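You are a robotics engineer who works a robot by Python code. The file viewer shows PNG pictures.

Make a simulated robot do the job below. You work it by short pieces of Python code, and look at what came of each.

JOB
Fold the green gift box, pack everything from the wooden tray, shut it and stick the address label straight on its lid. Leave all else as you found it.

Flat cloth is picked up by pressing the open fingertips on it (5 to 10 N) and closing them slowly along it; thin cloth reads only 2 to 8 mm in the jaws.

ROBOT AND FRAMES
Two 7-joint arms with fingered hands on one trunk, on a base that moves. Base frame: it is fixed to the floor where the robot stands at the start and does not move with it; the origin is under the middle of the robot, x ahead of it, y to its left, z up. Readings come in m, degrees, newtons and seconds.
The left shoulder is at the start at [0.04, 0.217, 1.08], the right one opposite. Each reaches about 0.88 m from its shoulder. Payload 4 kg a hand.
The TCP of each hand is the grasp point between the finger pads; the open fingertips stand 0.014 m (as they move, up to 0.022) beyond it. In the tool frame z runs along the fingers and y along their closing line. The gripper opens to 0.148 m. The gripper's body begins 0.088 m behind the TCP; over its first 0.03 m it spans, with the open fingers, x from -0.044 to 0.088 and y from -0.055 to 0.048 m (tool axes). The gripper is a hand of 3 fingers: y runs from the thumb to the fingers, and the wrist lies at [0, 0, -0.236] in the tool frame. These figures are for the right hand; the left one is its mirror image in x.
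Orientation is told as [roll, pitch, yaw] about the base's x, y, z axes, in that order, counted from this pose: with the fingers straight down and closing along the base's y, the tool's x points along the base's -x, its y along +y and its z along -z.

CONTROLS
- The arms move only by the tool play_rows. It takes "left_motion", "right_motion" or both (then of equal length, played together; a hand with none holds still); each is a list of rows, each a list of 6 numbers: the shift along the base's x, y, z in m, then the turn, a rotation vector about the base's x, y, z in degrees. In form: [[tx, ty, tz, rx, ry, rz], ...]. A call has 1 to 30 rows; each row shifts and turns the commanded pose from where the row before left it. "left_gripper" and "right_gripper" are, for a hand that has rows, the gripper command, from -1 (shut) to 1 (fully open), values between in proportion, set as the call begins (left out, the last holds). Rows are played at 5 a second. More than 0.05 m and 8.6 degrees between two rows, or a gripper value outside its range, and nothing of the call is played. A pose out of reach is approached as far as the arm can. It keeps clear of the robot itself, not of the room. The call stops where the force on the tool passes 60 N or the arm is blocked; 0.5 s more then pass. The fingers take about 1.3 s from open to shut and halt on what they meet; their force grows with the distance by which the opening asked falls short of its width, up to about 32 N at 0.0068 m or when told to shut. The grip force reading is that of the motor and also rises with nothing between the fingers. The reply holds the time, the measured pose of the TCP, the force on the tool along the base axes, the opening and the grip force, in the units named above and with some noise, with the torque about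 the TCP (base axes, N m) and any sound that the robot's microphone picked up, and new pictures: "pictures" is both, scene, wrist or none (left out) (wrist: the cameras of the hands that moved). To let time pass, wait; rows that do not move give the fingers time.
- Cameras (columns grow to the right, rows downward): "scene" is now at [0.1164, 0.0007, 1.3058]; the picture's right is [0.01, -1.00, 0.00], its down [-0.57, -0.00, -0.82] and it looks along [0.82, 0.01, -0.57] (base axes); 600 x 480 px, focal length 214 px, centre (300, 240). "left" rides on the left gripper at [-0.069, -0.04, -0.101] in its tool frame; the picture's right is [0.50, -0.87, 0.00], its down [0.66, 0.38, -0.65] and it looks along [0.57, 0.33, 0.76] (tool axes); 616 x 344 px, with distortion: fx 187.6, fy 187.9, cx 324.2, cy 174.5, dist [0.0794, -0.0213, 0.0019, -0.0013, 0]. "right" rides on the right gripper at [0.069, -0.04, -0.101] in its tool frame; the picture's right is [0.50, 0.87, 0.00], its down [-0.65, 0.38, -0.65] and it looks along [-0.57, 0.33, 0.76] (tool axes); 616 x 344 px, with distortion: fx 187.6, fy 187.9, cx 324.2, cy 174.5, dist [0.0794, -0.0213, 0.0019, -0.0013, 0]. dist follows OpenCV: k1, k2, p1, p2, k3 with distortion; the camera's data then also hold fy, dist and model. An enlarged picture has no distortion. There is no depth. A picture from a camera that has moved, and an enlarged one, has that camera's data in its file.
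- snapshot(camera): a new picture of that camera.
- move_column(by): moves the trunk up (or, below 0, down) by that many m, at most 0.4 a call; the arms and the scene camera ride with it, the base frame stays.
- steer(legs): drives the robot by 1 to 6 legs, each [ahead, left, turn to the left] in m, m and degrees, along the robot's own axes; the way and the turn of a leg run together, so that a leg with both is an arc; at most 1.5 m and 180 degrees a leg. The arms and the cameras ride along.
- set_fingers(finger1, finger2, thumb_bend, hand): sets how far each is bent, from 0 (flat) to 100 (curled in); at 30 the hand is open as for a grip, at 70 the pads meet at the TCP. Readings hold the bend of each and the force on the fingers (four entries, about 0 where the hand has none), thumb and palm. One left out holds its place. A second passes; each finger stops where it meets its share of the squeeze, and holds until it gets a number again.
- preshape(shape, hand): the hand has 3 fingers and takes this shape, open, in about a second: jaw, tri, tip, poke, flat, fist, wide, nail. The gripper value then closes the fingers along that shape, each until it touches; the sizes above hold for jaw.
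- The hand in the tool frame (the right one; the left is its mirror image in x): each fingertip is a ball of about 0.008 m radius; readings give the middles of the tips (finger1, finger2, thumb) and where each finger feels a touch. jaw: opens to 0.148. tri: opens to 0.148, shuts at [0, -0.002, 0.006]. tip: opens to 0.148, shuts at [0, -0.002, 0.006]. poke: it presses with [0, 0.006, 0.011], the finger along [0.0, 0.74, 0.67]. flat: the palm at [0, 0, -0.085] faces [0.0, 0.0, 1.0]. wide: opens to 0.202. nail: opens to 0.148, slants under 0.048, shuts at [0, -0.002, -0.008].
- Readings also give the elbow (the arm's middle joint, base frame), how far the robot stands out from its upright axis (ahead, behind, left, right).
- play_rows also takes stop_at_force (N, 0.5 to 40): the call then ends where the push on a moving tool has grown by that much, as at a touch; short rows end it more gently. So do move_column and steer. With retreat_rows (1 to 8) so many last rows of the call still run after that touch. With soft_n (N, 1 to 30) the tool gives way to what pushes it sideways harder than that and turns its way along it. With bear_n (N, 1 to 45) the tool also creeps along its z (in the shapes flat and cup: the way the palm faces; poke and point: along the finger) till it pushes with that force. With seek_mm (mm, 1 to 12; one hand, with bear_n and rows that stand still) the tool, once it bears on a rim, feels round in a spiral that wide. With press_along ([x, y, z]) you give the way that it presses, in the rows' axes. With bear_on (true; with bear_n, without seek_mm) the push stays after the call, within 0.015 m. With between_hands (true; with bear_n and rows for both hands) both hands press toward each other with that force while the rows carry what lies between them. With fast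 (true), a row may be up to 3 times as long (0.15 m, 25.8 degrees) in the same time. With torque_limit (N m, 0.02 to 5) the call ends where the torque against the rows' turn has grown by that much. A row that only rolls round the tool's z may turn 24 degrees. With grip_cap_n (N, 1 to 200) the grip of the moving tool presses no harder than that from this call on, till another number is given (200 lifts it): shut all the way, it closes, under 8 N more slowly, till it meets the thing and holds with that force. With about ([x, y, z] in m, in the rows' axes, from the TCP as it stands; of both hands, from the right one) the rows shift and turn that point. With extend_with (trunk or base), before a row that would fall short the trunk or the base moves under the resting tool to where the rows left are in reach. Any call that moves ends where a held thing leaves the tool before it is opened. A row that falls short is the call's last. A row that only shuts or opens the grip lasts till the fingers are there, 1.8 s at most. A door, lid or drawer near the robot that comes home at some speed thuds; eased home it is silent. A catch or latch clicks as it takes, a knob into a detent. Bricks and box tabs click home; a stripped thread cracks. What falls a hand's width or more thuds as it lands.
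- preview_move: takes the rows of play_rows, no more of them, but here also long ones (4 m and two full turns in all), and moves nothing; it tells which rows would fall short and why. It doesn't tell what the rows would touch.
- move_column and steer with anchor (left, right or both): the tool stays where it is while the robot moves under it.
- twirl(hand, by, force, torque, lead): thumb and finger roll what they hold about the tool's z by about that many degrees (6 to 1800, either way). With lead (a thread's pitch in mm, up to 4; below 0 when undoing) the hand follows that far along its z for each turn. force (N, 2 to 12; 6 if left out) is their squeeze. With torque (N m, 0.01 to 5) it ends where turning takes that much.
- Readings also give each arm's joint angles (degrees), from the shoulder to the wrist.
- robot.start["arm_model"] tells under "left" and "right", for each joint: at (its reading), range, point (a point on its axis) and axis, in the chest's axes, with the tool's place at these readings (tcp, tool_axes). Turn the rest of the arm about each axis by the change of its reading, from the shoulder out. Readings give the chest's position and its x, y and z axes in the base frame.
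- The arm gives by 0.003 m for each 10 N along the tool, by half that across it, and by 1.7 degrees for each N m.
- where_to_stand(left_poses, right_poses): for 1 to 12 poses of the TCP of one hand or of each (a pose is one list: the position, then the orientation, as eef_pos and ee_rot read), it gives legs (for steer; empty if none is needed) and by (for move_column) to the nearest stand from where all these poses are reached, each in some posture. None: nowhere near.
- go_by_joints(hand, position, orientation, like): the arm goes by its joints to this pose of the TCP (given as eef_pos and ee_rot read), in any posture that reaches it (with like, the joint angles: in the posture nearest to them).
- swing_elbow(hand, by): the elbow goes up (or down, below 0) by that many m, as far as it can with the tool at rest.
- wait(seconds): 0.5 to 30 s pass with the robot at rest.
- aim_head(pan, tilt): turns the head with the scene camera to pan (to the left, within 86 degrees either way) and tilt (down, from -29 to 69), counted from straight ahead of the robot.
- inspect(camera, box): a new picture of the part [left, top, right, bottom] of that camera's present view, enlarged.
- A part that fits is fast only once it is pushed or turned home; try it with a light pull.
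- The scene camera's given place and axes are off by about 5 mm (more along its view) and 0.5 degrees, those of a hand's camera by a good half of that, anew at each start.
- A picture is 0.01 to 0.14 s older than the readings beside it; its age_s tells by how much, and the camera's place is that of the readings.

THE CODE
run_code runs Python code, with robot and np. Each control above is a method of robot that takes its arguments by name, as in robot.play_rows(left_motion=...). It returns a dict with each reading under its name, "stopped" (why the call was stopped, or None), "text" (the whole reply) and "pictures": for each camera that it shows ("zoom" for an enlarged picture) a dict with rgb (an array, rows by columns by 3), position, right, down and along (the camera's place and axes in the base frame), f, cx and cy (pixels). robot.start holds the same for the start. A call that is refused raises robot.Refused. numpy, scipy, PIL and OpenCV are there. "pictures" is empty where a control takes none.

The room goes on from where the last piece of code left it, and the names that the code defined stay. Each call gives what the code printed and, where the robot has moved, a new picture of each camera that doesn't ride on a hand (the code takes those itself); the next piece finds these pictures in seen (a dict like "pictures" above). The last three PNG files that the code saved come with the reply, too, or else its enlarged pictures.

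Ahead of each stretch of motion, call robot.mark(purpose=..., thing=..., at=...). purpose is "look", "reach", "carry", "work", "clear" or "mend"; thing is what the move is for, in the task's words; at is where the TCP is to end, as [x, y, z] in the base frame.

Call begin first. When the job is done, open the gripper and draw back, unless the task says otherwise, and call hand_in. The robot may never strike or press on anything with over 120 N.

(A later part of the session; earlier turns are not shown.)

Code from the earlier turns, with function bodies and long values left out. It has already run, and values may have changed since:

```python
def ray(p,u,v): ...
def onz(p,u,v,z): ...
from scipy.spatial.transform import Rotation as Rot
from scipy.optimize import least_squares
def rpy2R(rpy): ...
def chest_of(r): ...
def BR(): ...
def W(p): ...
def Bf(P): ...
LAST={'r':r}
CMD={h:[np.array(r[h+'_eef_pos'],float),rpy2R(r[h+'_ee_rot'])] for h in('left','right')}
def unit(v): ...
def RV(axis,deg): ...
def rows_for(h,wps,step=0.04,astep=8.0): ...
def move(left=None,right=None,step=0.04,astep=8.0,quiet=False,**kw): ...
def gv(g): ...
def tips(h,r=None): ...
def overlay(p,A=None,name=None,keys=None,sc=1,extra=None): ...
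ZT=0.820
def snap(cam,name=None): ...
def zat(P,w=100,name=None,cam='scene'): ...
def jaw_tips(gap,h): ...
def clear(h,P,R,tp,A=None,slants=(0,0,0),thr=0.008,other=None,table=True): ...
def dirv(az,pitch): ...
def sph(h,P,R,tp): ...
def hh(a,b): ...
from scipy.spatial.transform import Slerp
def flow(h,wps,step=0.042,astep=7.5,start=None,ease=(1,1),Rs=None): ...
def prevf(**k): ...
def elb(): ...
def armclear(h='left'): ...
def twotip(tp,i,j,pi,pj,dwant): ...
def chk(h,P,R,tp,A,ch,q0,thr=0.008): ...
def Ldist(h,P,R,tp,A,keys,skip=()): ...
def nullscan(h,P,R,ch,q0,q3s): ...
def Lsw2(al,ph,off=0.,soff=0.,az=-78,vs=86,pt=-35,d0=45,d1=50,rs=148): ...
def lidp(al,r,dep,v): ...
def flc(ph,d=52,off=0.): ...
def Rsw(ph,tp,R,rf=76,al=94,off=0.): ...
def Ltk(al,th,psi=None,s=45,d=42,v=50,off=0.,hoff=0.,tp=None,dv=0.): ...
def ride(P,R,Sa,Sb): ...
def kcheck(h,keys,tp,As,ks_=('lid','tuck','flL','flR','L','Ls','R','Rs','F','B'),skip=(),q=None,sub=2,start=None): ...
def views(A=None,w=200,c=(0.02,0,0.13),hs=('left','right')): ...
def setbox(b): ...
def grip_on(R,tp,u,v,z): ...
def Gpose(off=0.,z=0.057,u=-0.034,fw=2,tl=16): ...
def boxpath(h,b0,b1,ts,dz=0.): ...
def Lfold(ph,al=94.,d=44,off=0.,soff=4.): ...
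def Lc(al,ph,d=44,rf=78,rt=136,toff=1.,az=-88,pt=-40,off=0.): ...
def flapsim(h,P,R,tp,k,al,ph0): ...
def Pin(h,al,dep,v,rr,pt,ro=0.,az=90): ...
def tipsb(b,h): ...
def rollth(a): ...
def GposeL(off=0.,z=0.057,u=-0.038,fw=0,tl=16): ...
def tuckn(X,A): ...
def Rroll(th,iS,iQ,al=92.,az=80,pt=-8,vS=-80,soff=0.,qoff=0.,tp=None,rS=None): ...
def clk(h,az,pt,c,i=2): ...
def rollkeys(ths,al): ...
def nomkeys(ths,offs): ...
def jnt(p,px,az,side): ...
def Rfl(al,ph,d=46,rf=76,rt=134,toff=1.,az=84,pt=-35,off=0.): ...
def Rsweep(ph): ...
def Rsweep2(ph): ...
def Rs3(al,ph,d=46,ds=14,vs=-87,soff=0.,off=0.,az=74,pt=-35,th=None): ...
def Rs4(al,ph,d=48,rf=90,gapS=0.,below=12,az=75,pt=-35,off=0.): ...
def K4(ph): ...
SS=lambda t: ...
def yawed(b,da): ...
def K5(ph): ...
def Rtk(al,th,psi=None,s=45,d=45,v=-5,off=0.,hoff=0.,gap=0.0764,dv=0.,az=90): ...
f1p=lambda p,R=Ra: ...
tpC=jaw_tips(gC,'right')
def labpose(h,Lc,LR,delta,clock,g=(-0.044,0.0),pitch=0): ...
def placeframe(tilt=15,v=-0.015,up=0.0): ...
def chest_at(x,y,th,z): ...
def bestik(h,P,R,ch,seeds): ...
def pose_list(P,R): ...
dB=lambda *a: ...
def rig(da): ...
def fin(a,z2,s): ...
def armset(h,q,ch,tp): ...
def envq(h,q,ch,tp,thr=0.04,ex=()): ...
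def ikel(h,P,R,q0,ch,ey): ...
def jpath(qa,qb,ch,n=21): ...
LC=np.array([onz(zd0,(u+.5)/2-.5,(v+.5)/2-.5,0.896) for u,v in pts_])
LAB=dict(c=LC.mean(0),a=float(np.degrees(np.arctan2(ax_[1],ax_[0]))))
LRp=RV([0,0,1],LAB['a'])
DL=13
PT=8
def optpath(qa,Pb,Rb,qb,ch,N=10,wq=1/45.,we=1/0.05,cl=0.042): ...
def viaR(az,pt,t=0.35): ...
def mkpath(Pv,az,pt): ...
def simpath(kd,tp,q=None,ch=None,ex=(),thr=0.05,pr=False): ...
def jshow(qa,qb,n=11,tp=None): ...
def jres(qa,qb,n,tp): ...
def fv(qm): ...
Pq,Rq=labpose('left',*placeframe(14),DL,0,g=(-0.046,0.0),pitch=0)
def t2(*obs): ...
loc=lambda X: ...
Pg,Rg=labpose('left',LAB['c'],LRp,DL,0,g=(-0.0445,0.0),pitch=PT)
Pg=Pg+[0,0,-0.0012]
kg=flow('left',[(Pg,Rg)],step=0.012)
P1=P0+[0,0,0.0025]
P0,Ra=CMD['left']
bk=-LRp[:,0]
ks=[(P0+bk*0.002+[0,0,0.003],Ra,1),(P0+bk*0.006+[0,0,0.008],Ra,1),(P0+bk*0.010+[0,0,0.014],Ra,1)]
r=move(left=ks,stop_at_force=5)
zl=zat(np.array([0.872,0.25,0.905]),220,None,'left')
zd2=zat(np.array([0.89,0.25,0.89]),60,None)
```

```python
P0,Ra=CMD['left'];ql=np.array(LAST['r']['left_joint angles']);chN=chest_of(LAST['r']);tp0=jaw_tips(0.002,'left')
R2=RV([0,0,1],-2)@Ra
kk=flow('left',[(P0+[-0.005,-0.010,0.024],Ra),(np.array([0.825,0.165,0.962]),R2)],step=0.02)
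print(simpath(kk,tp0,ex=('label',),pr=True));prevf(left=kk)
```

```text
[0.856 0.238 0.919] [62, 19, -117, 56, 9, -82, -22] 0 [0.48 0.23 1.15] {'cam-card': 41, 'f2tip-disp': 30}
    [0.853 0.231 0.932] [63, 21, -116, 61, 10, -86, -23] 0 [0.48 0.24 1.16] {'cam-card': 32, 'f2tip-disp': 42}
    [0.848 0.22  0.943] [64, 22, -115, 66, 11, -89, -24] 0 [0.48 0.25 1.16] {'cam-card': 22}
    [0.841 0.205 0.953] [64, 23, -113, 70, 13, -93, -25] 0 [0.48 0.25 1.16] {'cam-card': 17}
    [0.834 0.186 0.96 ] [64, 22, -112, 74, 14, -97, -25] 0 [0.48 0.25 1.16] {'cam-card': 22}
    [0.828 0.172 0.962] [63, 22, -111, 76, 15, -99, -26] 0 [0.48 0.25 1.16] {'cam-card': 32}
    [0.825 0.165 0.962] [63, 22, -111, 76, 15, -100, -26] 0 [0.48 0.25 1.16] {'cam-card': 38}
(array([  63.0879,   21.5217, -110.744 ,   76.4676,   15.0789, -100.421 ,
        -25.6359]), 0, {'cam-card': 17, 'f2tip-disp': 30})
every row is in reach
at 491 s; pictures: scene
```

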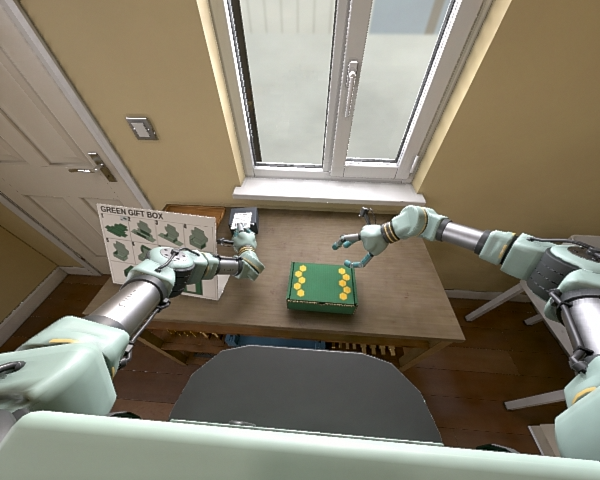

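```python
side=unit(np.cross([0,0,1.],Ra[:,2]));R1=RV(side,-3)@Ra;R2=RV([0,0,1],-2)@RV(side,-5)@Ra
kk=flow('left',[(P0+[0.001,-0.010,0.022],R1),(np.array([0.848,0.195,0.949]),R2),(np.array([0.828,0.155,0.957]),R2)],step=0.02)
q_,e_,o_=simpath(kk,tp0,ex=('label',));print(e_,o_)
assert min(o_.values())>=25
r=move(left=kk);armclear()
print(r['left_fingertips'],r.get('left_touch'))
Pn=np.array(r['left_eef_pos'])+0.045*LRp[:,0]
zl=zat(Pn,220,None,'left');_=overlay(zl,None,'l.png',['base'],sc=2)
zd2=zat(Pn,70,None);_=overlay(zd2,None,'d.png',['base'],sc=2)
pr=snap('right');_=overlay(pr,None,'r.png',['lid'],sc=2,extra=np.array([Pn]))
```

```text
0 {'cam-card': 29, 'f2tip-disp': 28, 'wrist-box': 26}
t 493.5 stopped: None
  > left joints allow a turn about the tool's z of: [170.0, -250.0]
left box mm [187.  257.3 137.1] W [0.828  0.1558 0.9571] err [0.  0.8 0.1] rot [-87.1, 0.0, 116.1] F(box) [-0.2 -0.2  0. ] gap 0.0012 gf 11.2 ff [0.1, 0.0, 0.0, 0.0, 10.7, 0.1]
   q [60.6, 18.8, -111.0, 71.8, 11.2, -103.5, -22.1] elbow [0.477, 0.2299, 1.1446]
elbow [0.477, 0.2299, 1.1446] arm-card 108
[[-0.0046, 0.003, 0.0054], [0.0062, 0.0026, 0.0042], [-0.0001, -0.0081, 0.0053]] [None, None, [0.0005, -0.0025, 0.0061]]
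at 494 s; pictures: scene, l.png, d.png, r.png
```

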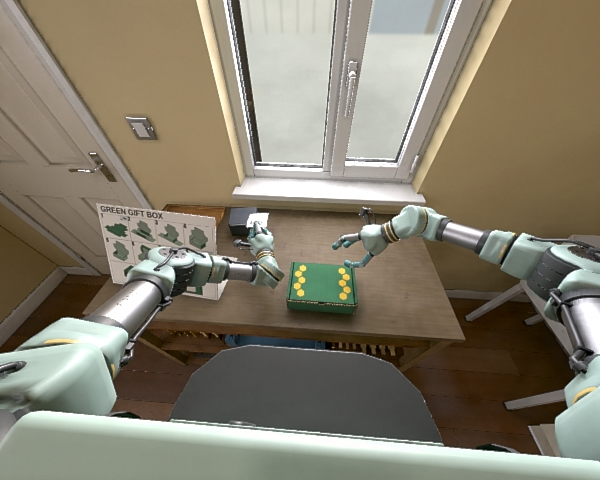

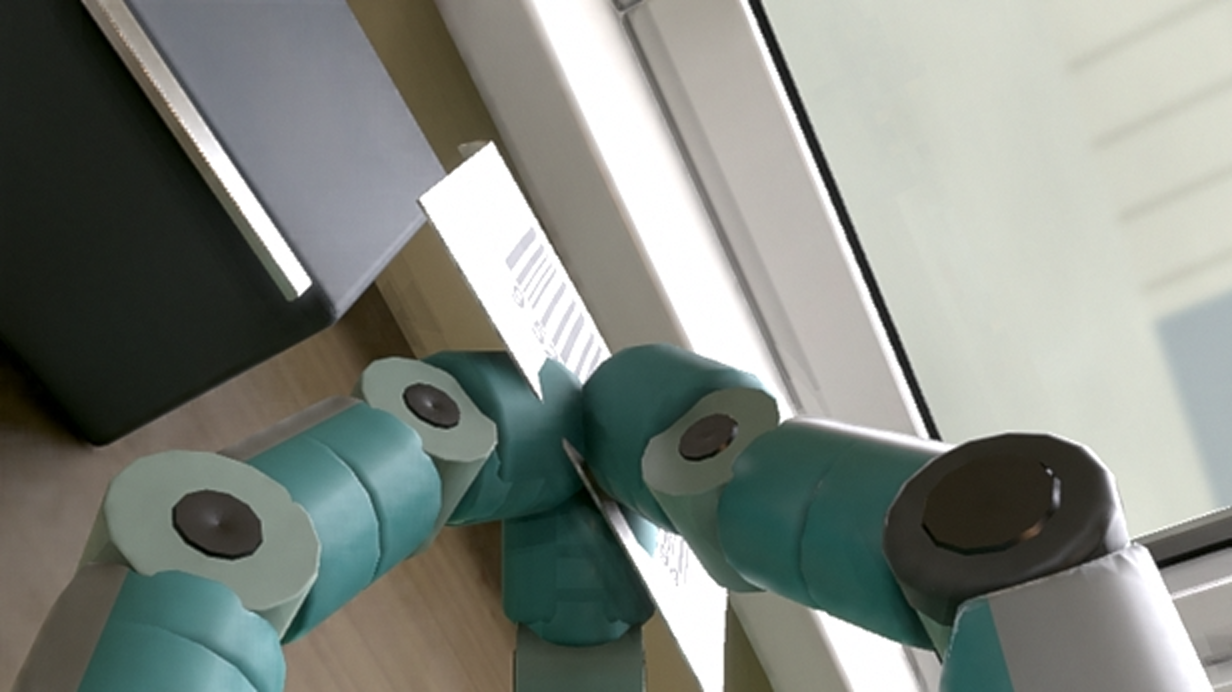

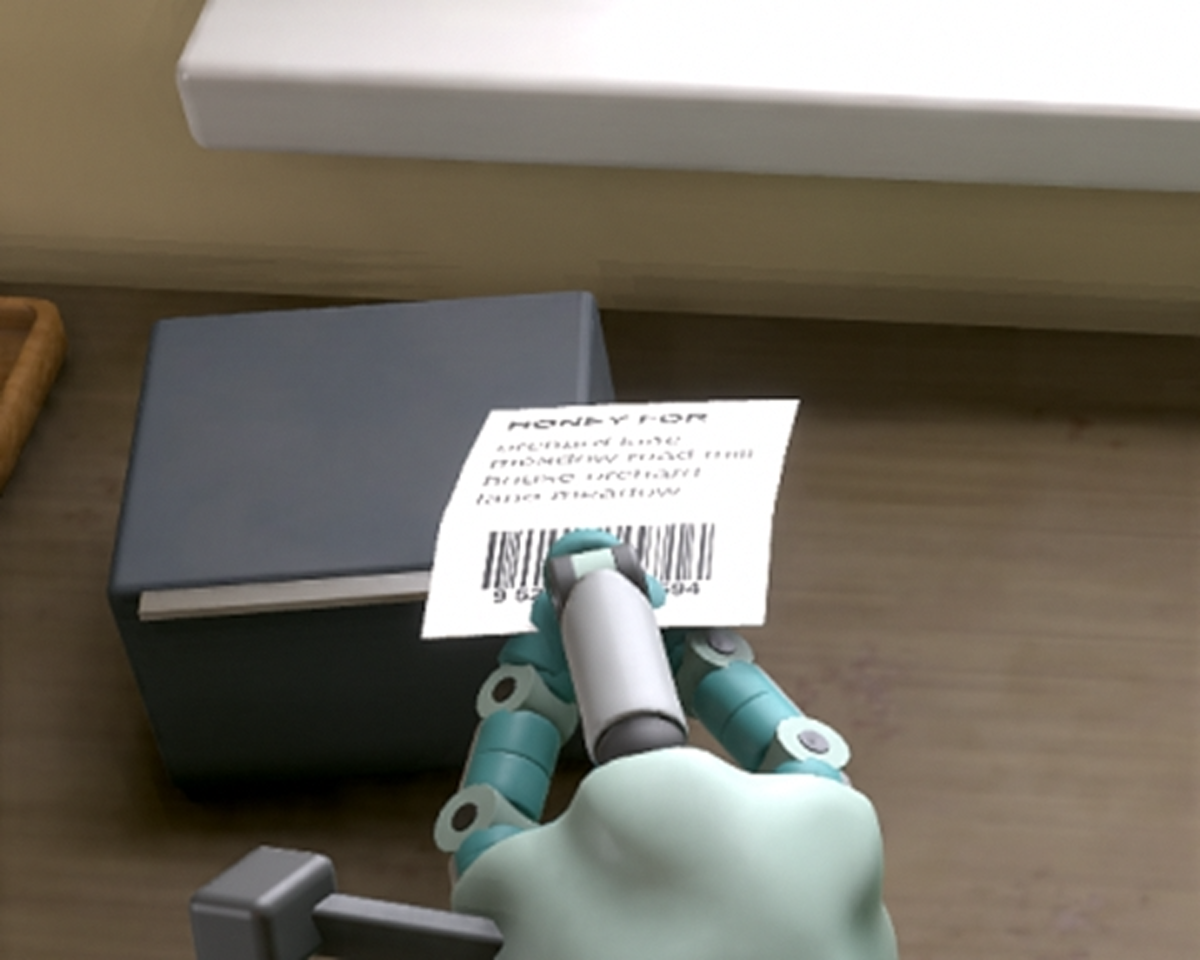

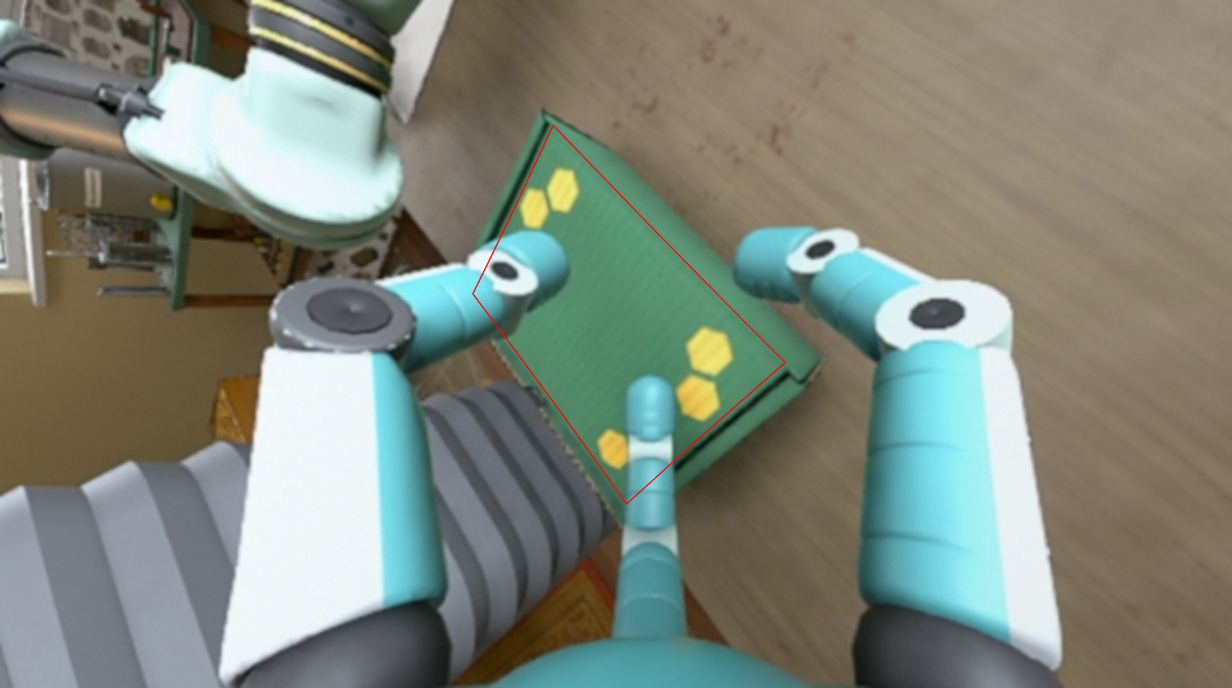

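```python
LL=0.1146;LW=0.076;SG=LL/3
def labpts(x,P,R):
    """x: pos(3, tool frame) of near-edge middle, yaw,pitch,roll (deg) of first part in hand axes, two hinge angles"""
    Hx=np.array([R[:,2],-R[:,0],-R[:,1]]).T   # hand axes: ahead, left, up
    Q=Hx@RV([0,0,1],x[3])@RV([0,1,0],x[4])@RV([1,0,0],x[5]);c=P+Hx@x[:3];out=[]
    for a in (0,x[6],x[6]+x[7],None):
        out+=[c+Q[:,1]*LW/2,c-Q[:,1]*LW/2]
        if a is not None: c=c+(Q@RV([0,1,0],a))[:,0]*SG
    return np.array(out)   # L0,R0,L1,R1,L2,R2,L3,R3
def measured(h): r=LAST['r'];return np.array(r[h+'_eef_pos']),rpy2R(r[h+'_ee_rot'])
def labfit(obs,x0,pri=0.02):
    P,R=measured('left')
    def f(x):
        X=labpts(x,P,R);out=[]
        for p,i,(u,v) in obs:
            o,d=ray(p,(u+.5)/2-.5,(v+.5)/2-.5);D=X[i]-o;out+=list((D-d*(D@d))*1000)
        return np.r_[out,(x-x0)*np.r_[[100]*3,[pri]*5]]
    s=least_squares(f,x0,x_scale=np.r_[[.001]*3,[1]*5]);print((s.x[:3]*1000).round(1),s.x[3:].round(1),'res',np.linalg.norm(s.fun[:3*len(obs)].reshape(-1,3),axis=1).round(1));return s.x
xl=labfit([(zd2,0,(422,638)),(zd2,1,(765,624)),(zd2,2,(441,515)),(zd2,6,(490,410)),(zd2,7,(800,400)),(zl,0,(420,199)),(zl,2,(493,141)),(zl,6,(459,149))],np.array([-0.007,0.003,0.002,-13,0,0,20,10.]))
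X=labpts(xl,*measured('left'));print(X.round(4))
_=overlay(zl,None,'l.png',['base'],sc=2,extra=X);_=overlay(zd2,None,'d.png',['base'],sc=2,extra=X)
```

```text
[-7.   2.5  2.8] [-14.2  -2.6   0.8  11.9  19.3] res [0.6 0.5 1.1 0.8 0.3 0.8 1.  0.9]
[[0.8129 0.1923 0.9603]
 [0.8285 0.1179 0.9602]
 [0.8503 0.2001 0.9601]
 [0.8659 0.1257 0.96  ]
 [0.8868 0.2078 0.9521]
 [0.9025 0.1334 0.952 ]
 [0.9187 0.2145 0.9321]
 [0.9343 0.1401 0.932 ]]
at 494 s; pictures: l.png, d.png
```

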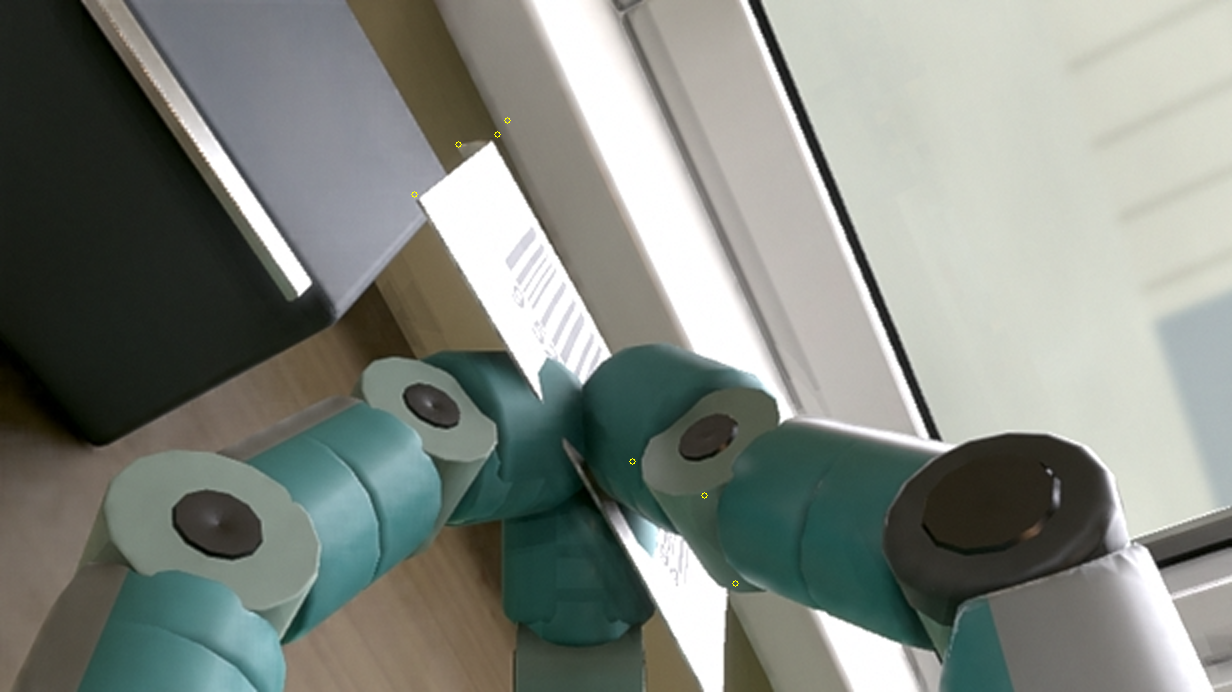

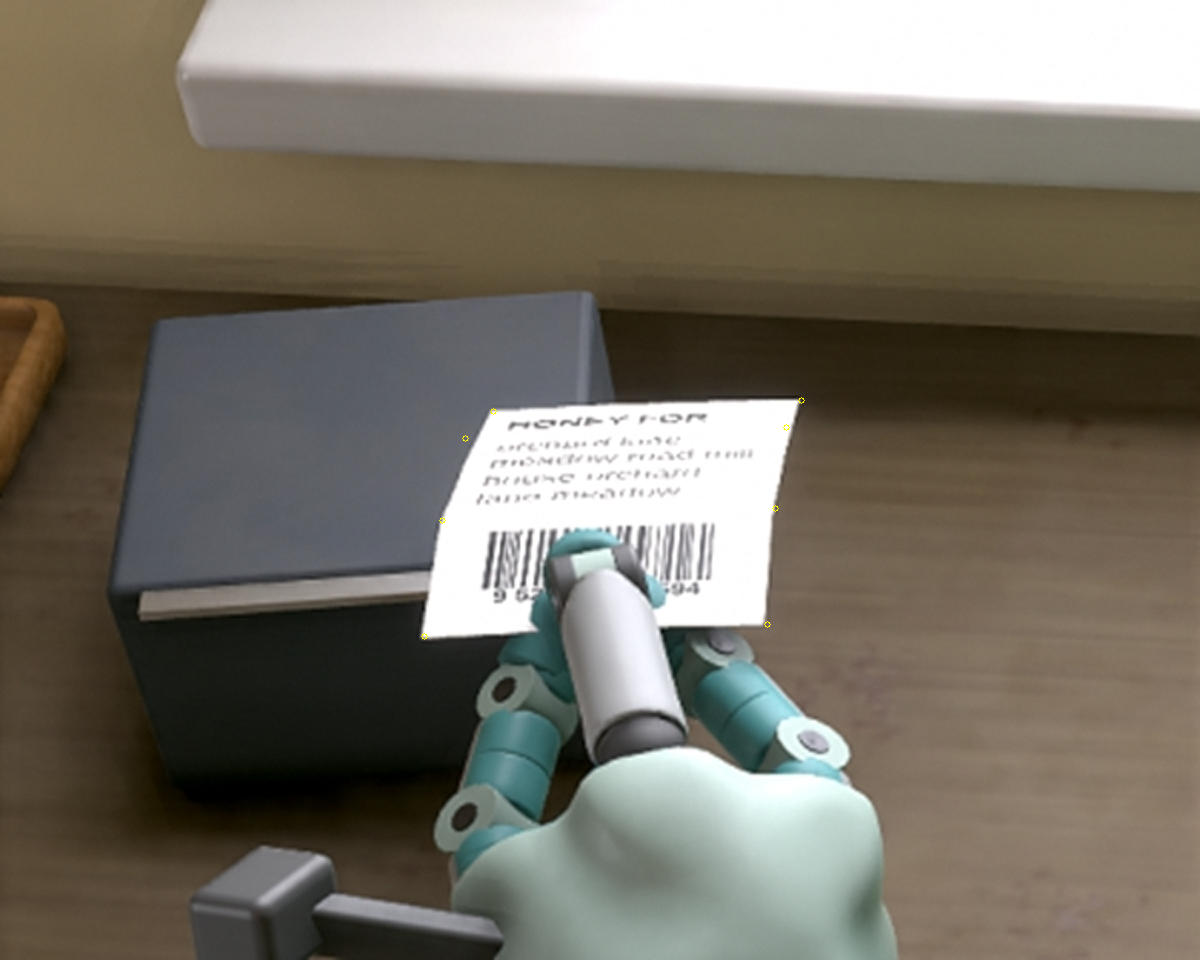

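```python
def holdpose(x,pitch,ug,zg,v=-0.0207,dyaw=0.):
    """hand pose that puts the label's grip point (13 mm in from the near edge) at box (ug,v,zg), first part pitched by pitch"""
    Q=BR()@RV([0,0,1],dyaw)@RV([0,1,0],pitch);Ql=RV([0,0,1],x[3])@RV([0,1,0],x[4])@RV([1,0,0],x[5]);Hx=Q@Ql.T
    R=np.array([-Hx[:,1],-Hx[:,2],Hx[:,0]]).T;c=W([ug,v,zg])-Q[:,0]*0.013
    return c-Hx@x[:3],R
xl2=xl.copy();xl2[6:]=[19,7]
Ph1,Rh1=holdpose(xl,9,-0.034,0.137);Pf,Rf=holdpose(xl,17,-0.0395,0.103)
print((Bf(labpts(xl2,Ph1,Rh1))*1000).round())
P0,Ra=CMD['left'];ql=np.array(LAST['r']['left_joint angles']);chN=chest_of(LAST['r']);sl=Slerp([0,1],Rot.from_matrix([Ra,Rh1]))
kk=flow('left',[(np.array([0.765,0.065,0.975]),sl(0.7).as_matrix()),(np.array([0.675,-0.055,0.975]),sl(0.95).as_matrix()),(Ph1,Rh1)],step=0.03)
simpath(kk+[(Pf,Rf)],tp0,ex=('label',),pr=True)
print([hh(sph('left',k[0],k[1],tp0),sph('right',*CMD['right'],tpC))[0] for k in kk])
print([round(min(np.linalg.norm(sph('right',*CMD['right'],tpC)[1]-p,axis=1).min() for p in labpts(xl2,k[0],k[1]))*1000) for k in kk])
print([round(Bf(labpts(xl2,k[0],k[1]))[:,2].min()*1000) for k in kk])
print(robot.preview_move(left_motion=rows_for('left',kk+[(Pf,Rf,2),(Pf-0.05*Rf[:,2],Rf,2)],0.3,60)[0])['text'].split('\n')[0])
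```

```text
[[-47.  17. 139.]
 [-47. -59. 139.]
 [ -9.  17. 133.]
 [ -9. -59. 133.]
 [ 25.  17. 115.]
 [ 25. -59. 115.]
 [ 56.  17.  93.]
 [ 56. -59.  93.]]
    [0.821 0.144 0.96 ] [61, 18, -111, 73, 12, -104, -23] 0 [0.48 0.23 1.14] {'wrist-box': 28}
    [0.807 0.125 0.965] [60, 19, -110, 79, 14, -108, -24] 0 [0.48 0.23 1.14] {'wrist-box': 34}
    [0.791 0.101 0.971] [60, 19, -108, 84, 16, -112, -26] 0 [0.48 0.23 1.14] {'fore-box': 44}
    [0.774 0.077 0.975] [59, 19, -106, 89, 18, -116, -28] 0 [0.48 0.23 1.14] {}
    [0.756 0.053 0.975] [57, 17, -105, 92, 19, -120, -28] 0 [0.47 0.22 1.13] {}
    [0.738 0.029 0.975] [55, 15, -103, 94, 20, -125, -29] 0 [0.47 0.2  1.11] {}
    [0.72  0.006 0.975] [52, 13, -101, 95, 20, -129, -29] 0 [0.46 0.19 1.1 ] {}
    [ 0.702 -0.018  0.975] [49, 11, -100, 96, 21, -134, -29] 0 [0.45 0.17 1.08] {}
    [ 0.684 -0.042  0.975] [46, 8, -98, 97, 20, -137, -30] 0 [0.44 0.16 1.07] {}
    [ 0.667 -0.066  0.974] [43, 5, -96, 96, 18, -139, -32] 0 [0.43 0.14 1.06] {}
    [ 0.651 -0.09   0.97 ] [39, 2, -95, 94, 15, -140, -34] 0 [0.42 0.11 1.04] {}
    [ 0.636 -0.115  0.963] [36, -2, -94, 91, 11, -139, -35] 0 [0.4  0.09 1.03] {'f21-box': 43}
    [ 0.626 -0.131  0.957] [34, -4, -93, 89, 9, -139, -36] 0 [0.39 0.07 1.02] {'f21-box': 38}
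    [ 0.621 -0.139  0.955] [33, -5, -93, 88, 7, -138, -37] 0 [0.38 0.07 1.02] {'f21-box': 35}
    [ 0.616 -0.139  0.922] [31, -5, -91, 87, 11, -135, -40] 0 [0.38 0.07 1.02] {'f21-box': 7}
[169, 165, 149, 133, 119, 109, 98, 87, 84, 78, 75, 73, 70, 70]
[269, 245, 217, 189, 162, 137, 114, 96, 74, 59, 58, 42, 34, 33]
[112, 115, 118, 119, 117, 117, 116, 115, 114, 113, 109, 101, 96, 93]
every row is in reach
at 494 s; pictures: scene
```

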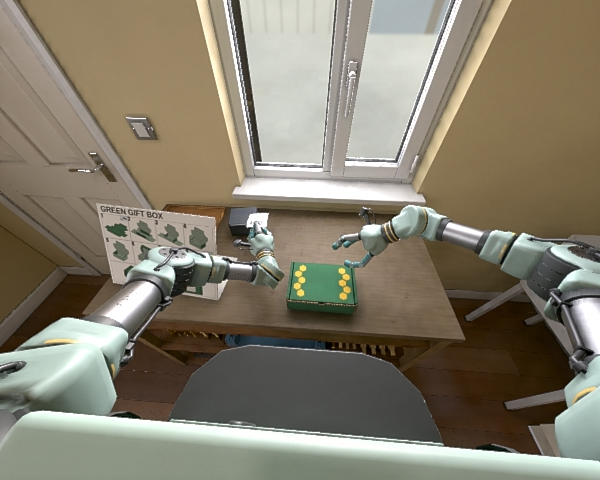

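```python
Ph1,Rh1=holdpose(xl,9,-0.034,0.140)
kk=flow('left',[(np.array([0.765,0.065,0.977]),sl(0.7).as_matrix()),(np.array([0.675,-0.055,0.977]),sl(0.95).as_matrix()),(Ph1,Rh1)],step=0.03)
robot.mark(purpose='carry',thing='address label',at=[float(x) for x in Pf])
r=move(left=kk)
print(r['left_fingertips'],r.get('left_touch'))
X=labpts(xl2,*measured('left'))
zs=zat(W([0,-0.005,0.085]),100,None);_=overlay(zs,None,'d.png',['lid'],sc=2,extra=X)
zr=zat(W([0.015,-0.02,0.10]),260,None,'right');_=overlay(zr,None,'r.png',['lid'],sc=2,extra=X)
zl=zat(W([0.0,-0.01,0.11]),300,None,'left');_=overlay(zl,None,'l.png',['lid'],sc=2,extra=X)
```

```text
t 496.8 stopped: None
  > left joints allow a turn about the tool's z of: [170.0, -130.0]
left box mm [-40.3 -21.4 136.4] W [ 0.6212 -0.1385  0.9564] err [-0.2  0.1 -1.4] rot [-78.8, -2.3, 108.5] F(box) [-0.4 -0.2 -0.2] gap 0.0012 gf 11.8 ff [0.0, 0.0, 0.0, 0.1, 10.6, 0.0]
   q [36.2, -5.5, -97.2, 89.1, 17.7, -146.6, -27.9] elbow [0.3968, 0.0623, 1.0287]
[[-0.0046, 0.003, 0.0054], [0.0062, 0.0026, 0.0042], [-0.0001, -0.0081, 0.0053]] [None, None, [-0.0001, -0.0034, 0.0055]]
at 497 s; pictures: scene, d.png, r.png, l.png
```

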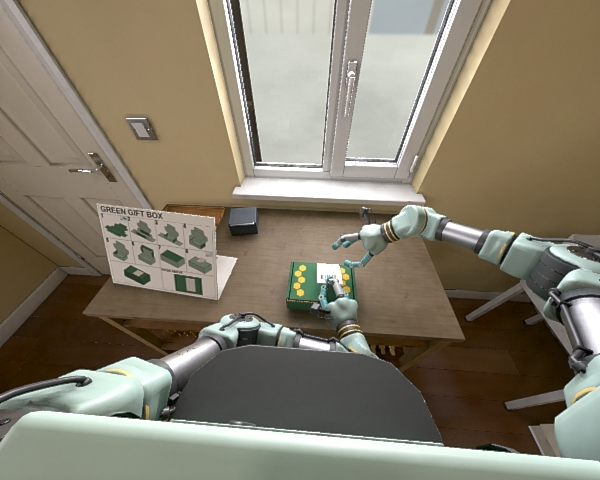

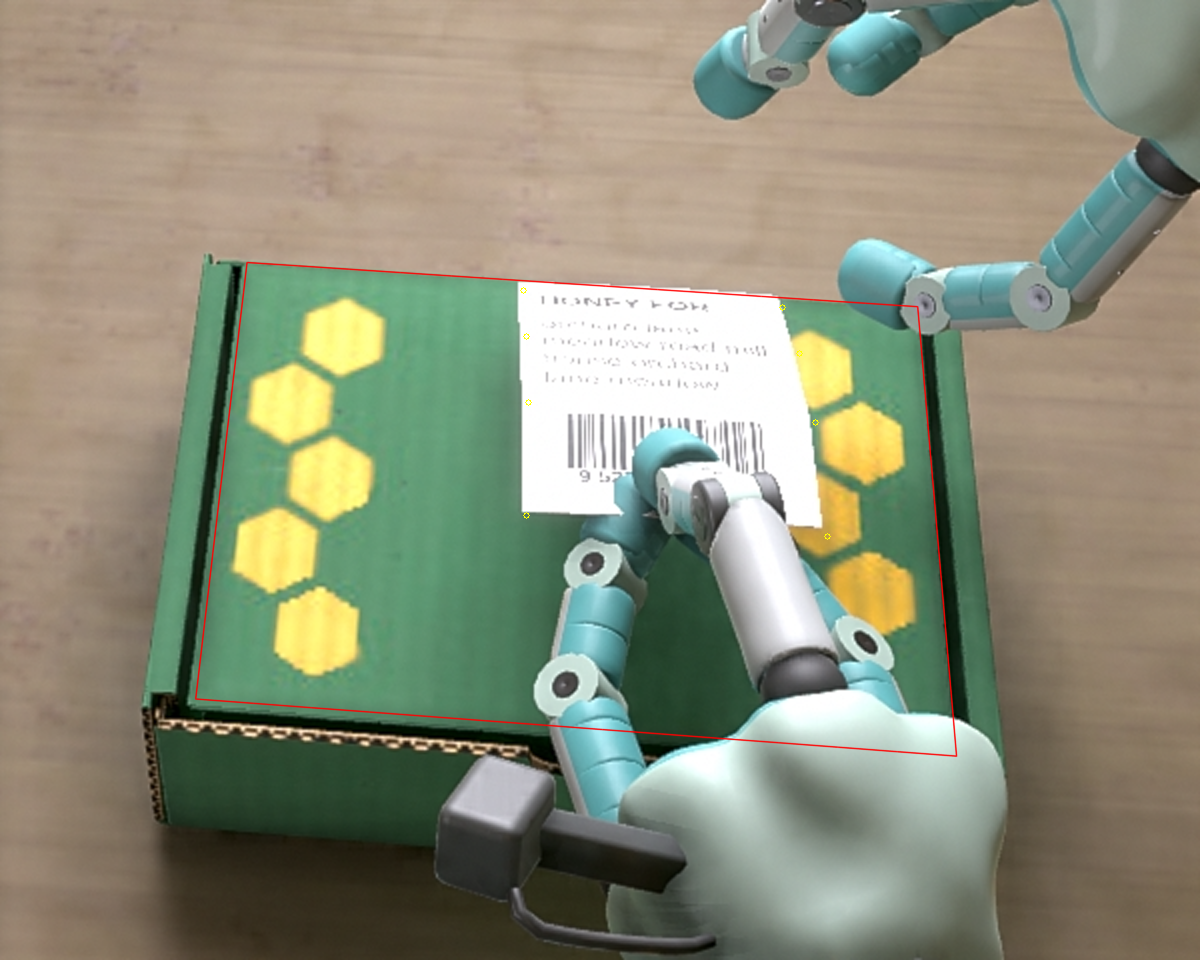

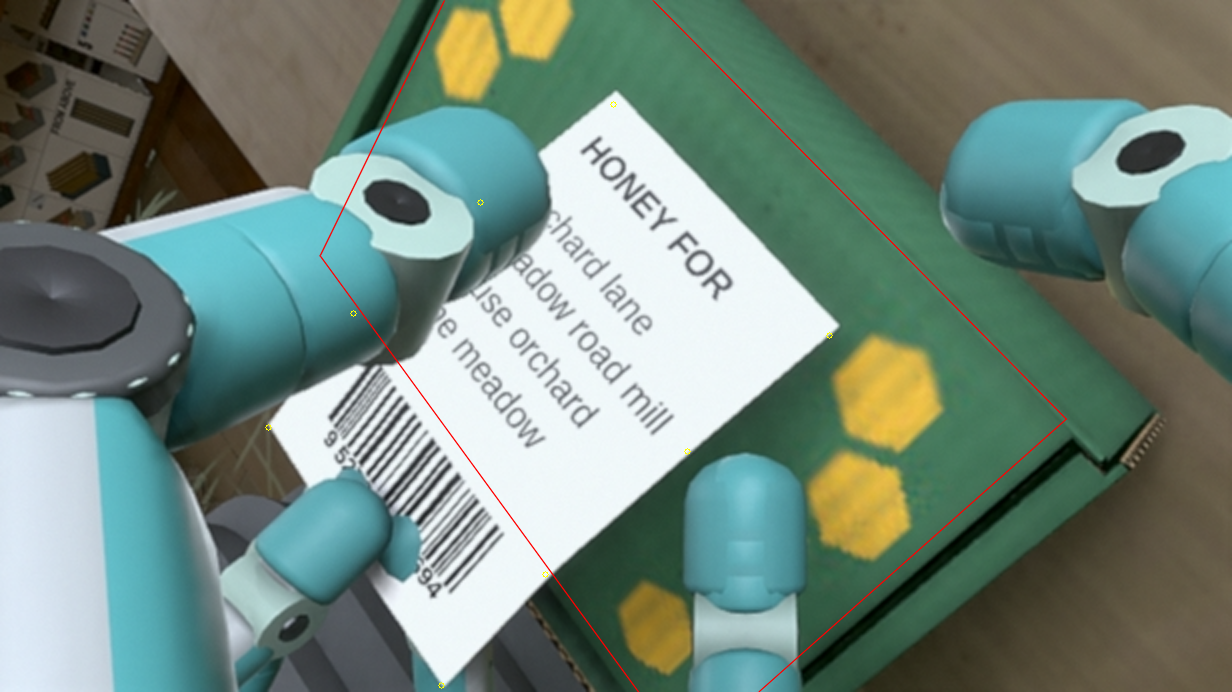

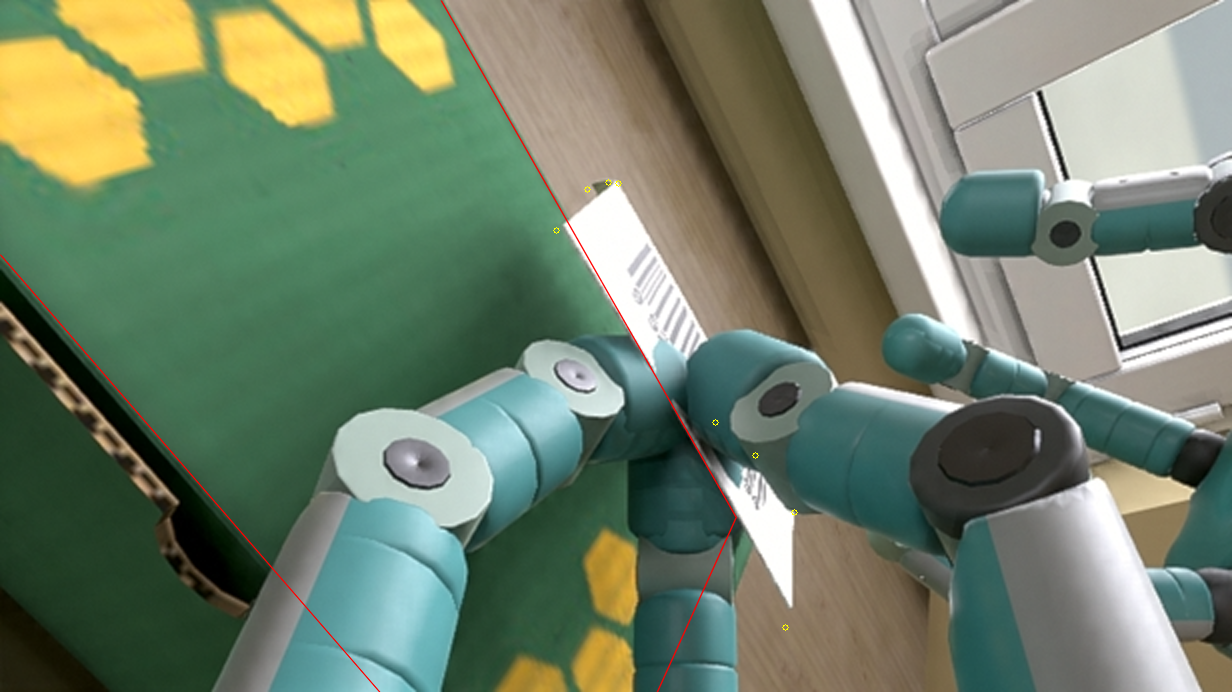

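```python
xl3=labfit([(zs,0,(522,512)),(zs,1,(822,527)),(zs,6,(517,281)),(zs,7,(779,298)),(zr,6,(616,91)),(zr,7,(840,326)),(zr,1,(443,686)),(zr,0,(268,426)),(zr,3,(549,578)),(zl,0,(563,226)),(zl,2,(616,182)),(zl,1,(792,607)),(zl,3,(795,515))],xl2)
Xb=Bf(labpts(xl3,*measured('left')))*1000;print(Xb.round(1))
print('label yaw in box',np.degrees(np.arctan2(-(Xb[6]-Xb[7])[0],(Xb[6]-Xb[7])[1])))
def edge(p,a,b,hw=7,n=40,sign=0):
    im=np.asarray(p['rgb']).astype(np.float32);a=(np.array(a)+.5)/2-.5;b=(np.array(b)+.5)/2-.5;t=unit(b-a);nn=np.array([-t[1],t[0]]);out=[]
    s=np.arange(-hw/2,hw/2+.01,0.25)
    for f in np.linspace(0,1,n):
        c=a+(b-a)*f;Q=c+s[:,None]*nn;pr=np.array([map_coordinates(im[...,k],[Q[:,1],Q[:,0]],order=1) for k in range(3)]).T
        g=np.linalg.norm(np.gradient(pr,axis=0),axis=1);w=np.maximum(g-0.5*g.max(),0);out.append(c+nn*(w@s)/w.sum())
    return np.array(out)
from scipy.ndimage import map_coordinates
def eline(p,a,b,z,name='',**k):
    E=edge(p,a,b,**k);Xw=np.array([Bf(onz(p,u,v,ZT+z)) for u,v in E])*1000;c=Xw.mean(0);d=np.linalg.svd(Xw[:,:2]-c[:2])[2][0];ang=(np.degrees(np.arctan2(d[1],d[0]))+45)%90-45
    print(name,'mid',c[:2].round(1),'angle',round(ang,2),'rms',round(np.std((Xw[:,:2]-c[:2])@[-d[1],d[0]]),2));return c,ang
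eline(zs,(250,263),(510,280),0.077,'back L');eline(zs,(200,707),(525,732),0.0735,'front')
eline(zs,(238,280),(190,690),0.075,'left');eline(zs,(922,345),(954,705),0.075,'right');eline(zs,(203,275),(148,680),0.077,'outer left');eline(zs,(963,345),(1000,740),0.077,'outer right')
```

```text
[-5.7  2.4  3.8] [-14.   -0.3   0.4  18.5   0.2] res [1.2 1.1 1.4 0.7 0.8 1.5 1.  0.6 2.  0.2 0.1 2.1 1.7]
[[-45.9  17.5 141.3]
 [-45.2 -58.5 141.4]
 [ -8.5  17.9 134. ]
 [ -7.7 -58.1 134. ]
 [ 24.7  18.2 115.1]
 [ 25.5 -57.8 115.1]
 [ 57.8  18.5  96. ]
 [ 58.6 -57.5  96. ]]
label yaw in box 0.5688220052536688
back L mid [72.4 60.9] angle -0.17 rms 0.1
front mid [-73.7  56.4] angle -0.14 rms 0.1
left mid [ -3.8 103.5] angle -0.06 rms 0.09
right mid [  -0.7 -101.5] angle -0.57 rms 0.11
outer left mid [ -3.4 115.2] angle -0.0 rms 0.13
outer right mid [  -6.3 -113.3] angle -0.29 rms 0.12
at 497 s; pictures: none, as the robot has not moved
```

```python
def lay(pitch,zg,ufar=57.3):
    def ext(f):
        a=np.radians([pitch,pitch+17.5-2*f,pitch+17.5-2*f+3-f]);L=np.array([25.2,38.2,38.2]);return (L*np.cos(a)).sum(),(L*np.sin(a)).sum()
    f=0.
    while zg-ext(f)[1]<77 and f<40: f+=0.05
    return ufar-ext(f)[0],zg-ext(f)[1],f
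wl=[]
for pitch,zg in ((11.5,131),(13,122),(15.5,112),(18,103.5)):
    ug,zf,f=lay(pitch,zg);print(pitch,zg,round(ug,1),round(zf,1),round(f,1));wl.append(holdpose(xl3,pitch,ug/1e3,(zg+1)/1e3,v=-0.0198,dyaw=-0.17))
print('now',(Bf(CMD['left'][0])*1000).round(1),[(Bf(w[0])*1000).round(1) for w in wl])
kl=flow('left',wl,step=0.007,astep=2.5)
ql=np.array(LAST['r']['left_joint angles']);chN=chest_of(LAST['r'])
print(simpath(kl,tp0,ex=('label',)))
for tp_ in (tp0,jaw_tips(0.018,'left')): print(clear('left',*wl[-1],tp_,None,thr=0.012))
gD=0.032;tpD=jaw_tips(gD,'right');sD=np.linalg.norm(tpD[0]-tpD[1])
def dab(u2,z2,rise=0.,v=-0.020):
    f=np.array([u2,v,z2]);return twotip(tpD,1,0,f,f+np.array([np.sqrt(sD**2-rise**2),0,rise]),dirv(90,-50))
Pd,Rd=dab(0.043,0.097,0.008)
kr=flow('right',[(Pd+dB(0,-0.012,0.018),Slerp([0,1],Rot.from_matrix([CMD['right'][1],Rd]))(0.75).as_matrix()),(Pd,Rd)],step=0.011,astep=3)
print(len(kl),len(kr),hh(sph('left',*wl[-1],tp0),sph('right',Pd,Rd,tpD)));kcheck('right',kr[-1:],tpD,{});prevf(left=kl);prevf(right=kr)
```

```text
11.5 131 -33.2 87.2 0.0
13 122 -32.8 77.1 0.4
15.5 112 -38.0 77.1 5.1
18 103.5 -40.7 77.1 9.1
now [-40.1 -21.5 137.8] [array([-40.7, -20.7, 129.6]), array([-40.4, -20.7, 120.8]), array([-45.7, -20.7, 111.1]), array([-48.4, -20.7, 103. ])]
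(array([  30.7413,   -4.7658,  -91.444 ,   87.7479,    9.0546, -134.496 ,
        -40.2769]), 0, {'f21-box': 8})
{'f21-F': 11}
{'f21-F': 7, 'f22-F': 8, 'f1tip-lid': 12, 'f22-lid': 11, 'f23-lid': 11, 'f2tip-lid': 10}
7 9 (51, 'thtip', 'f21')
0 [61, -15, 113] 12.5 f2tip lid card  [70, 35, -97, 83, -86, 40, -71] 0
every row is in reach
every row is in reach
at 497 s; pictures: scene
```

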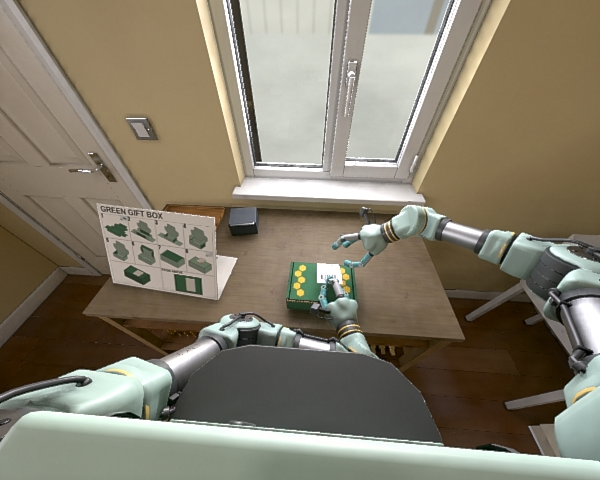

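```python
robot.mark(purpose='carry',thing='address label onto the lid',at=[float(x) for x in wl[-1][0]])
r=move(left=kl,right=kr,right_gripper=gv(gD))
xt=xl3.copy();xt[6:]=[-0.7,-6.1];X=labpts(xt,*measured('left'));print((Bf(X)*1000).round(1));print((Bf(tips('right'))*1000).round(1))
zs=zat(W([0,-0.005,0.085]),100,None);_=overlay(zs,None,'d.png',['lid'],sc=2,extra=X)
zr=zat(W([0.015,-0.02,0.085]),300,None,'right');_=overlay(zr,None,'r.png',['lid'],sc=2,extra=X)
zl=zat(W([0.0,-0.01,0.09]),300,None,'left');_=overlay(zl,None,'l.png',['lid'],sc=2,extra=X)
```

```text
t 499.2 stopped: None
  > left joints allow a turn about the tool's z of: [190.0, -120.0]
  > right joints allow a turn about the tool's z of: [310.0, -100.0]
left box mm [-47.6 -19.7 103. ] W [ 0.6138 -0.1373  0.923 ] err [0.7 1.1 0. ] rot [-72.3, -4.1, 107.6] F(box) [-0.7 -0.  -0.4] gap 0.0011 gf 11.7 ff [0.0, 0.0, 0.0, 0.1, 10.7, 0.0]
   q [36.0, -5.3, -98.2, 87.7, 22.6, -143.4, -28.1] elbow [0.395, 0.0661, 1.0332]
right box mm [ 61.5 -13.9 109.6] W [ 0.7222 -0.1237  0.9296] err [ 0.4  0.9 -3.5] rot [-40.5, 11.0, -175.5] F(box) [-0.8  0.3 -0.3] gap 0.0323 gf 0.1 ff [0.1, 0.0, 0.0, 0.0, 0.0, 0.0]
   q [69.3, 34.9, -96.8, 82.9, -85.7, 40.1, -72.1] elbow [0.5261, -0.4778, 1.2099]
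[[-52.2  19.2 108.7]
 [-52.2 -56.8 108.4]
 [-15.9  19.3  96.9]
 [-15.9 -56.7  96.7]
 [ 20.6  19.3  85.7]
 [ 20.6 -56.7  85.4]
 [ 58.1  19.4  78.3]
 [ 58.1 -56.6  78.1]]
[[ 85.  -18.6 101.2]
 [ 44.6 -18.9  93.5]
 [ 59.    8.5 120.3]]
at 499 s; pictures: scene, d.png, r.png, l.png
```

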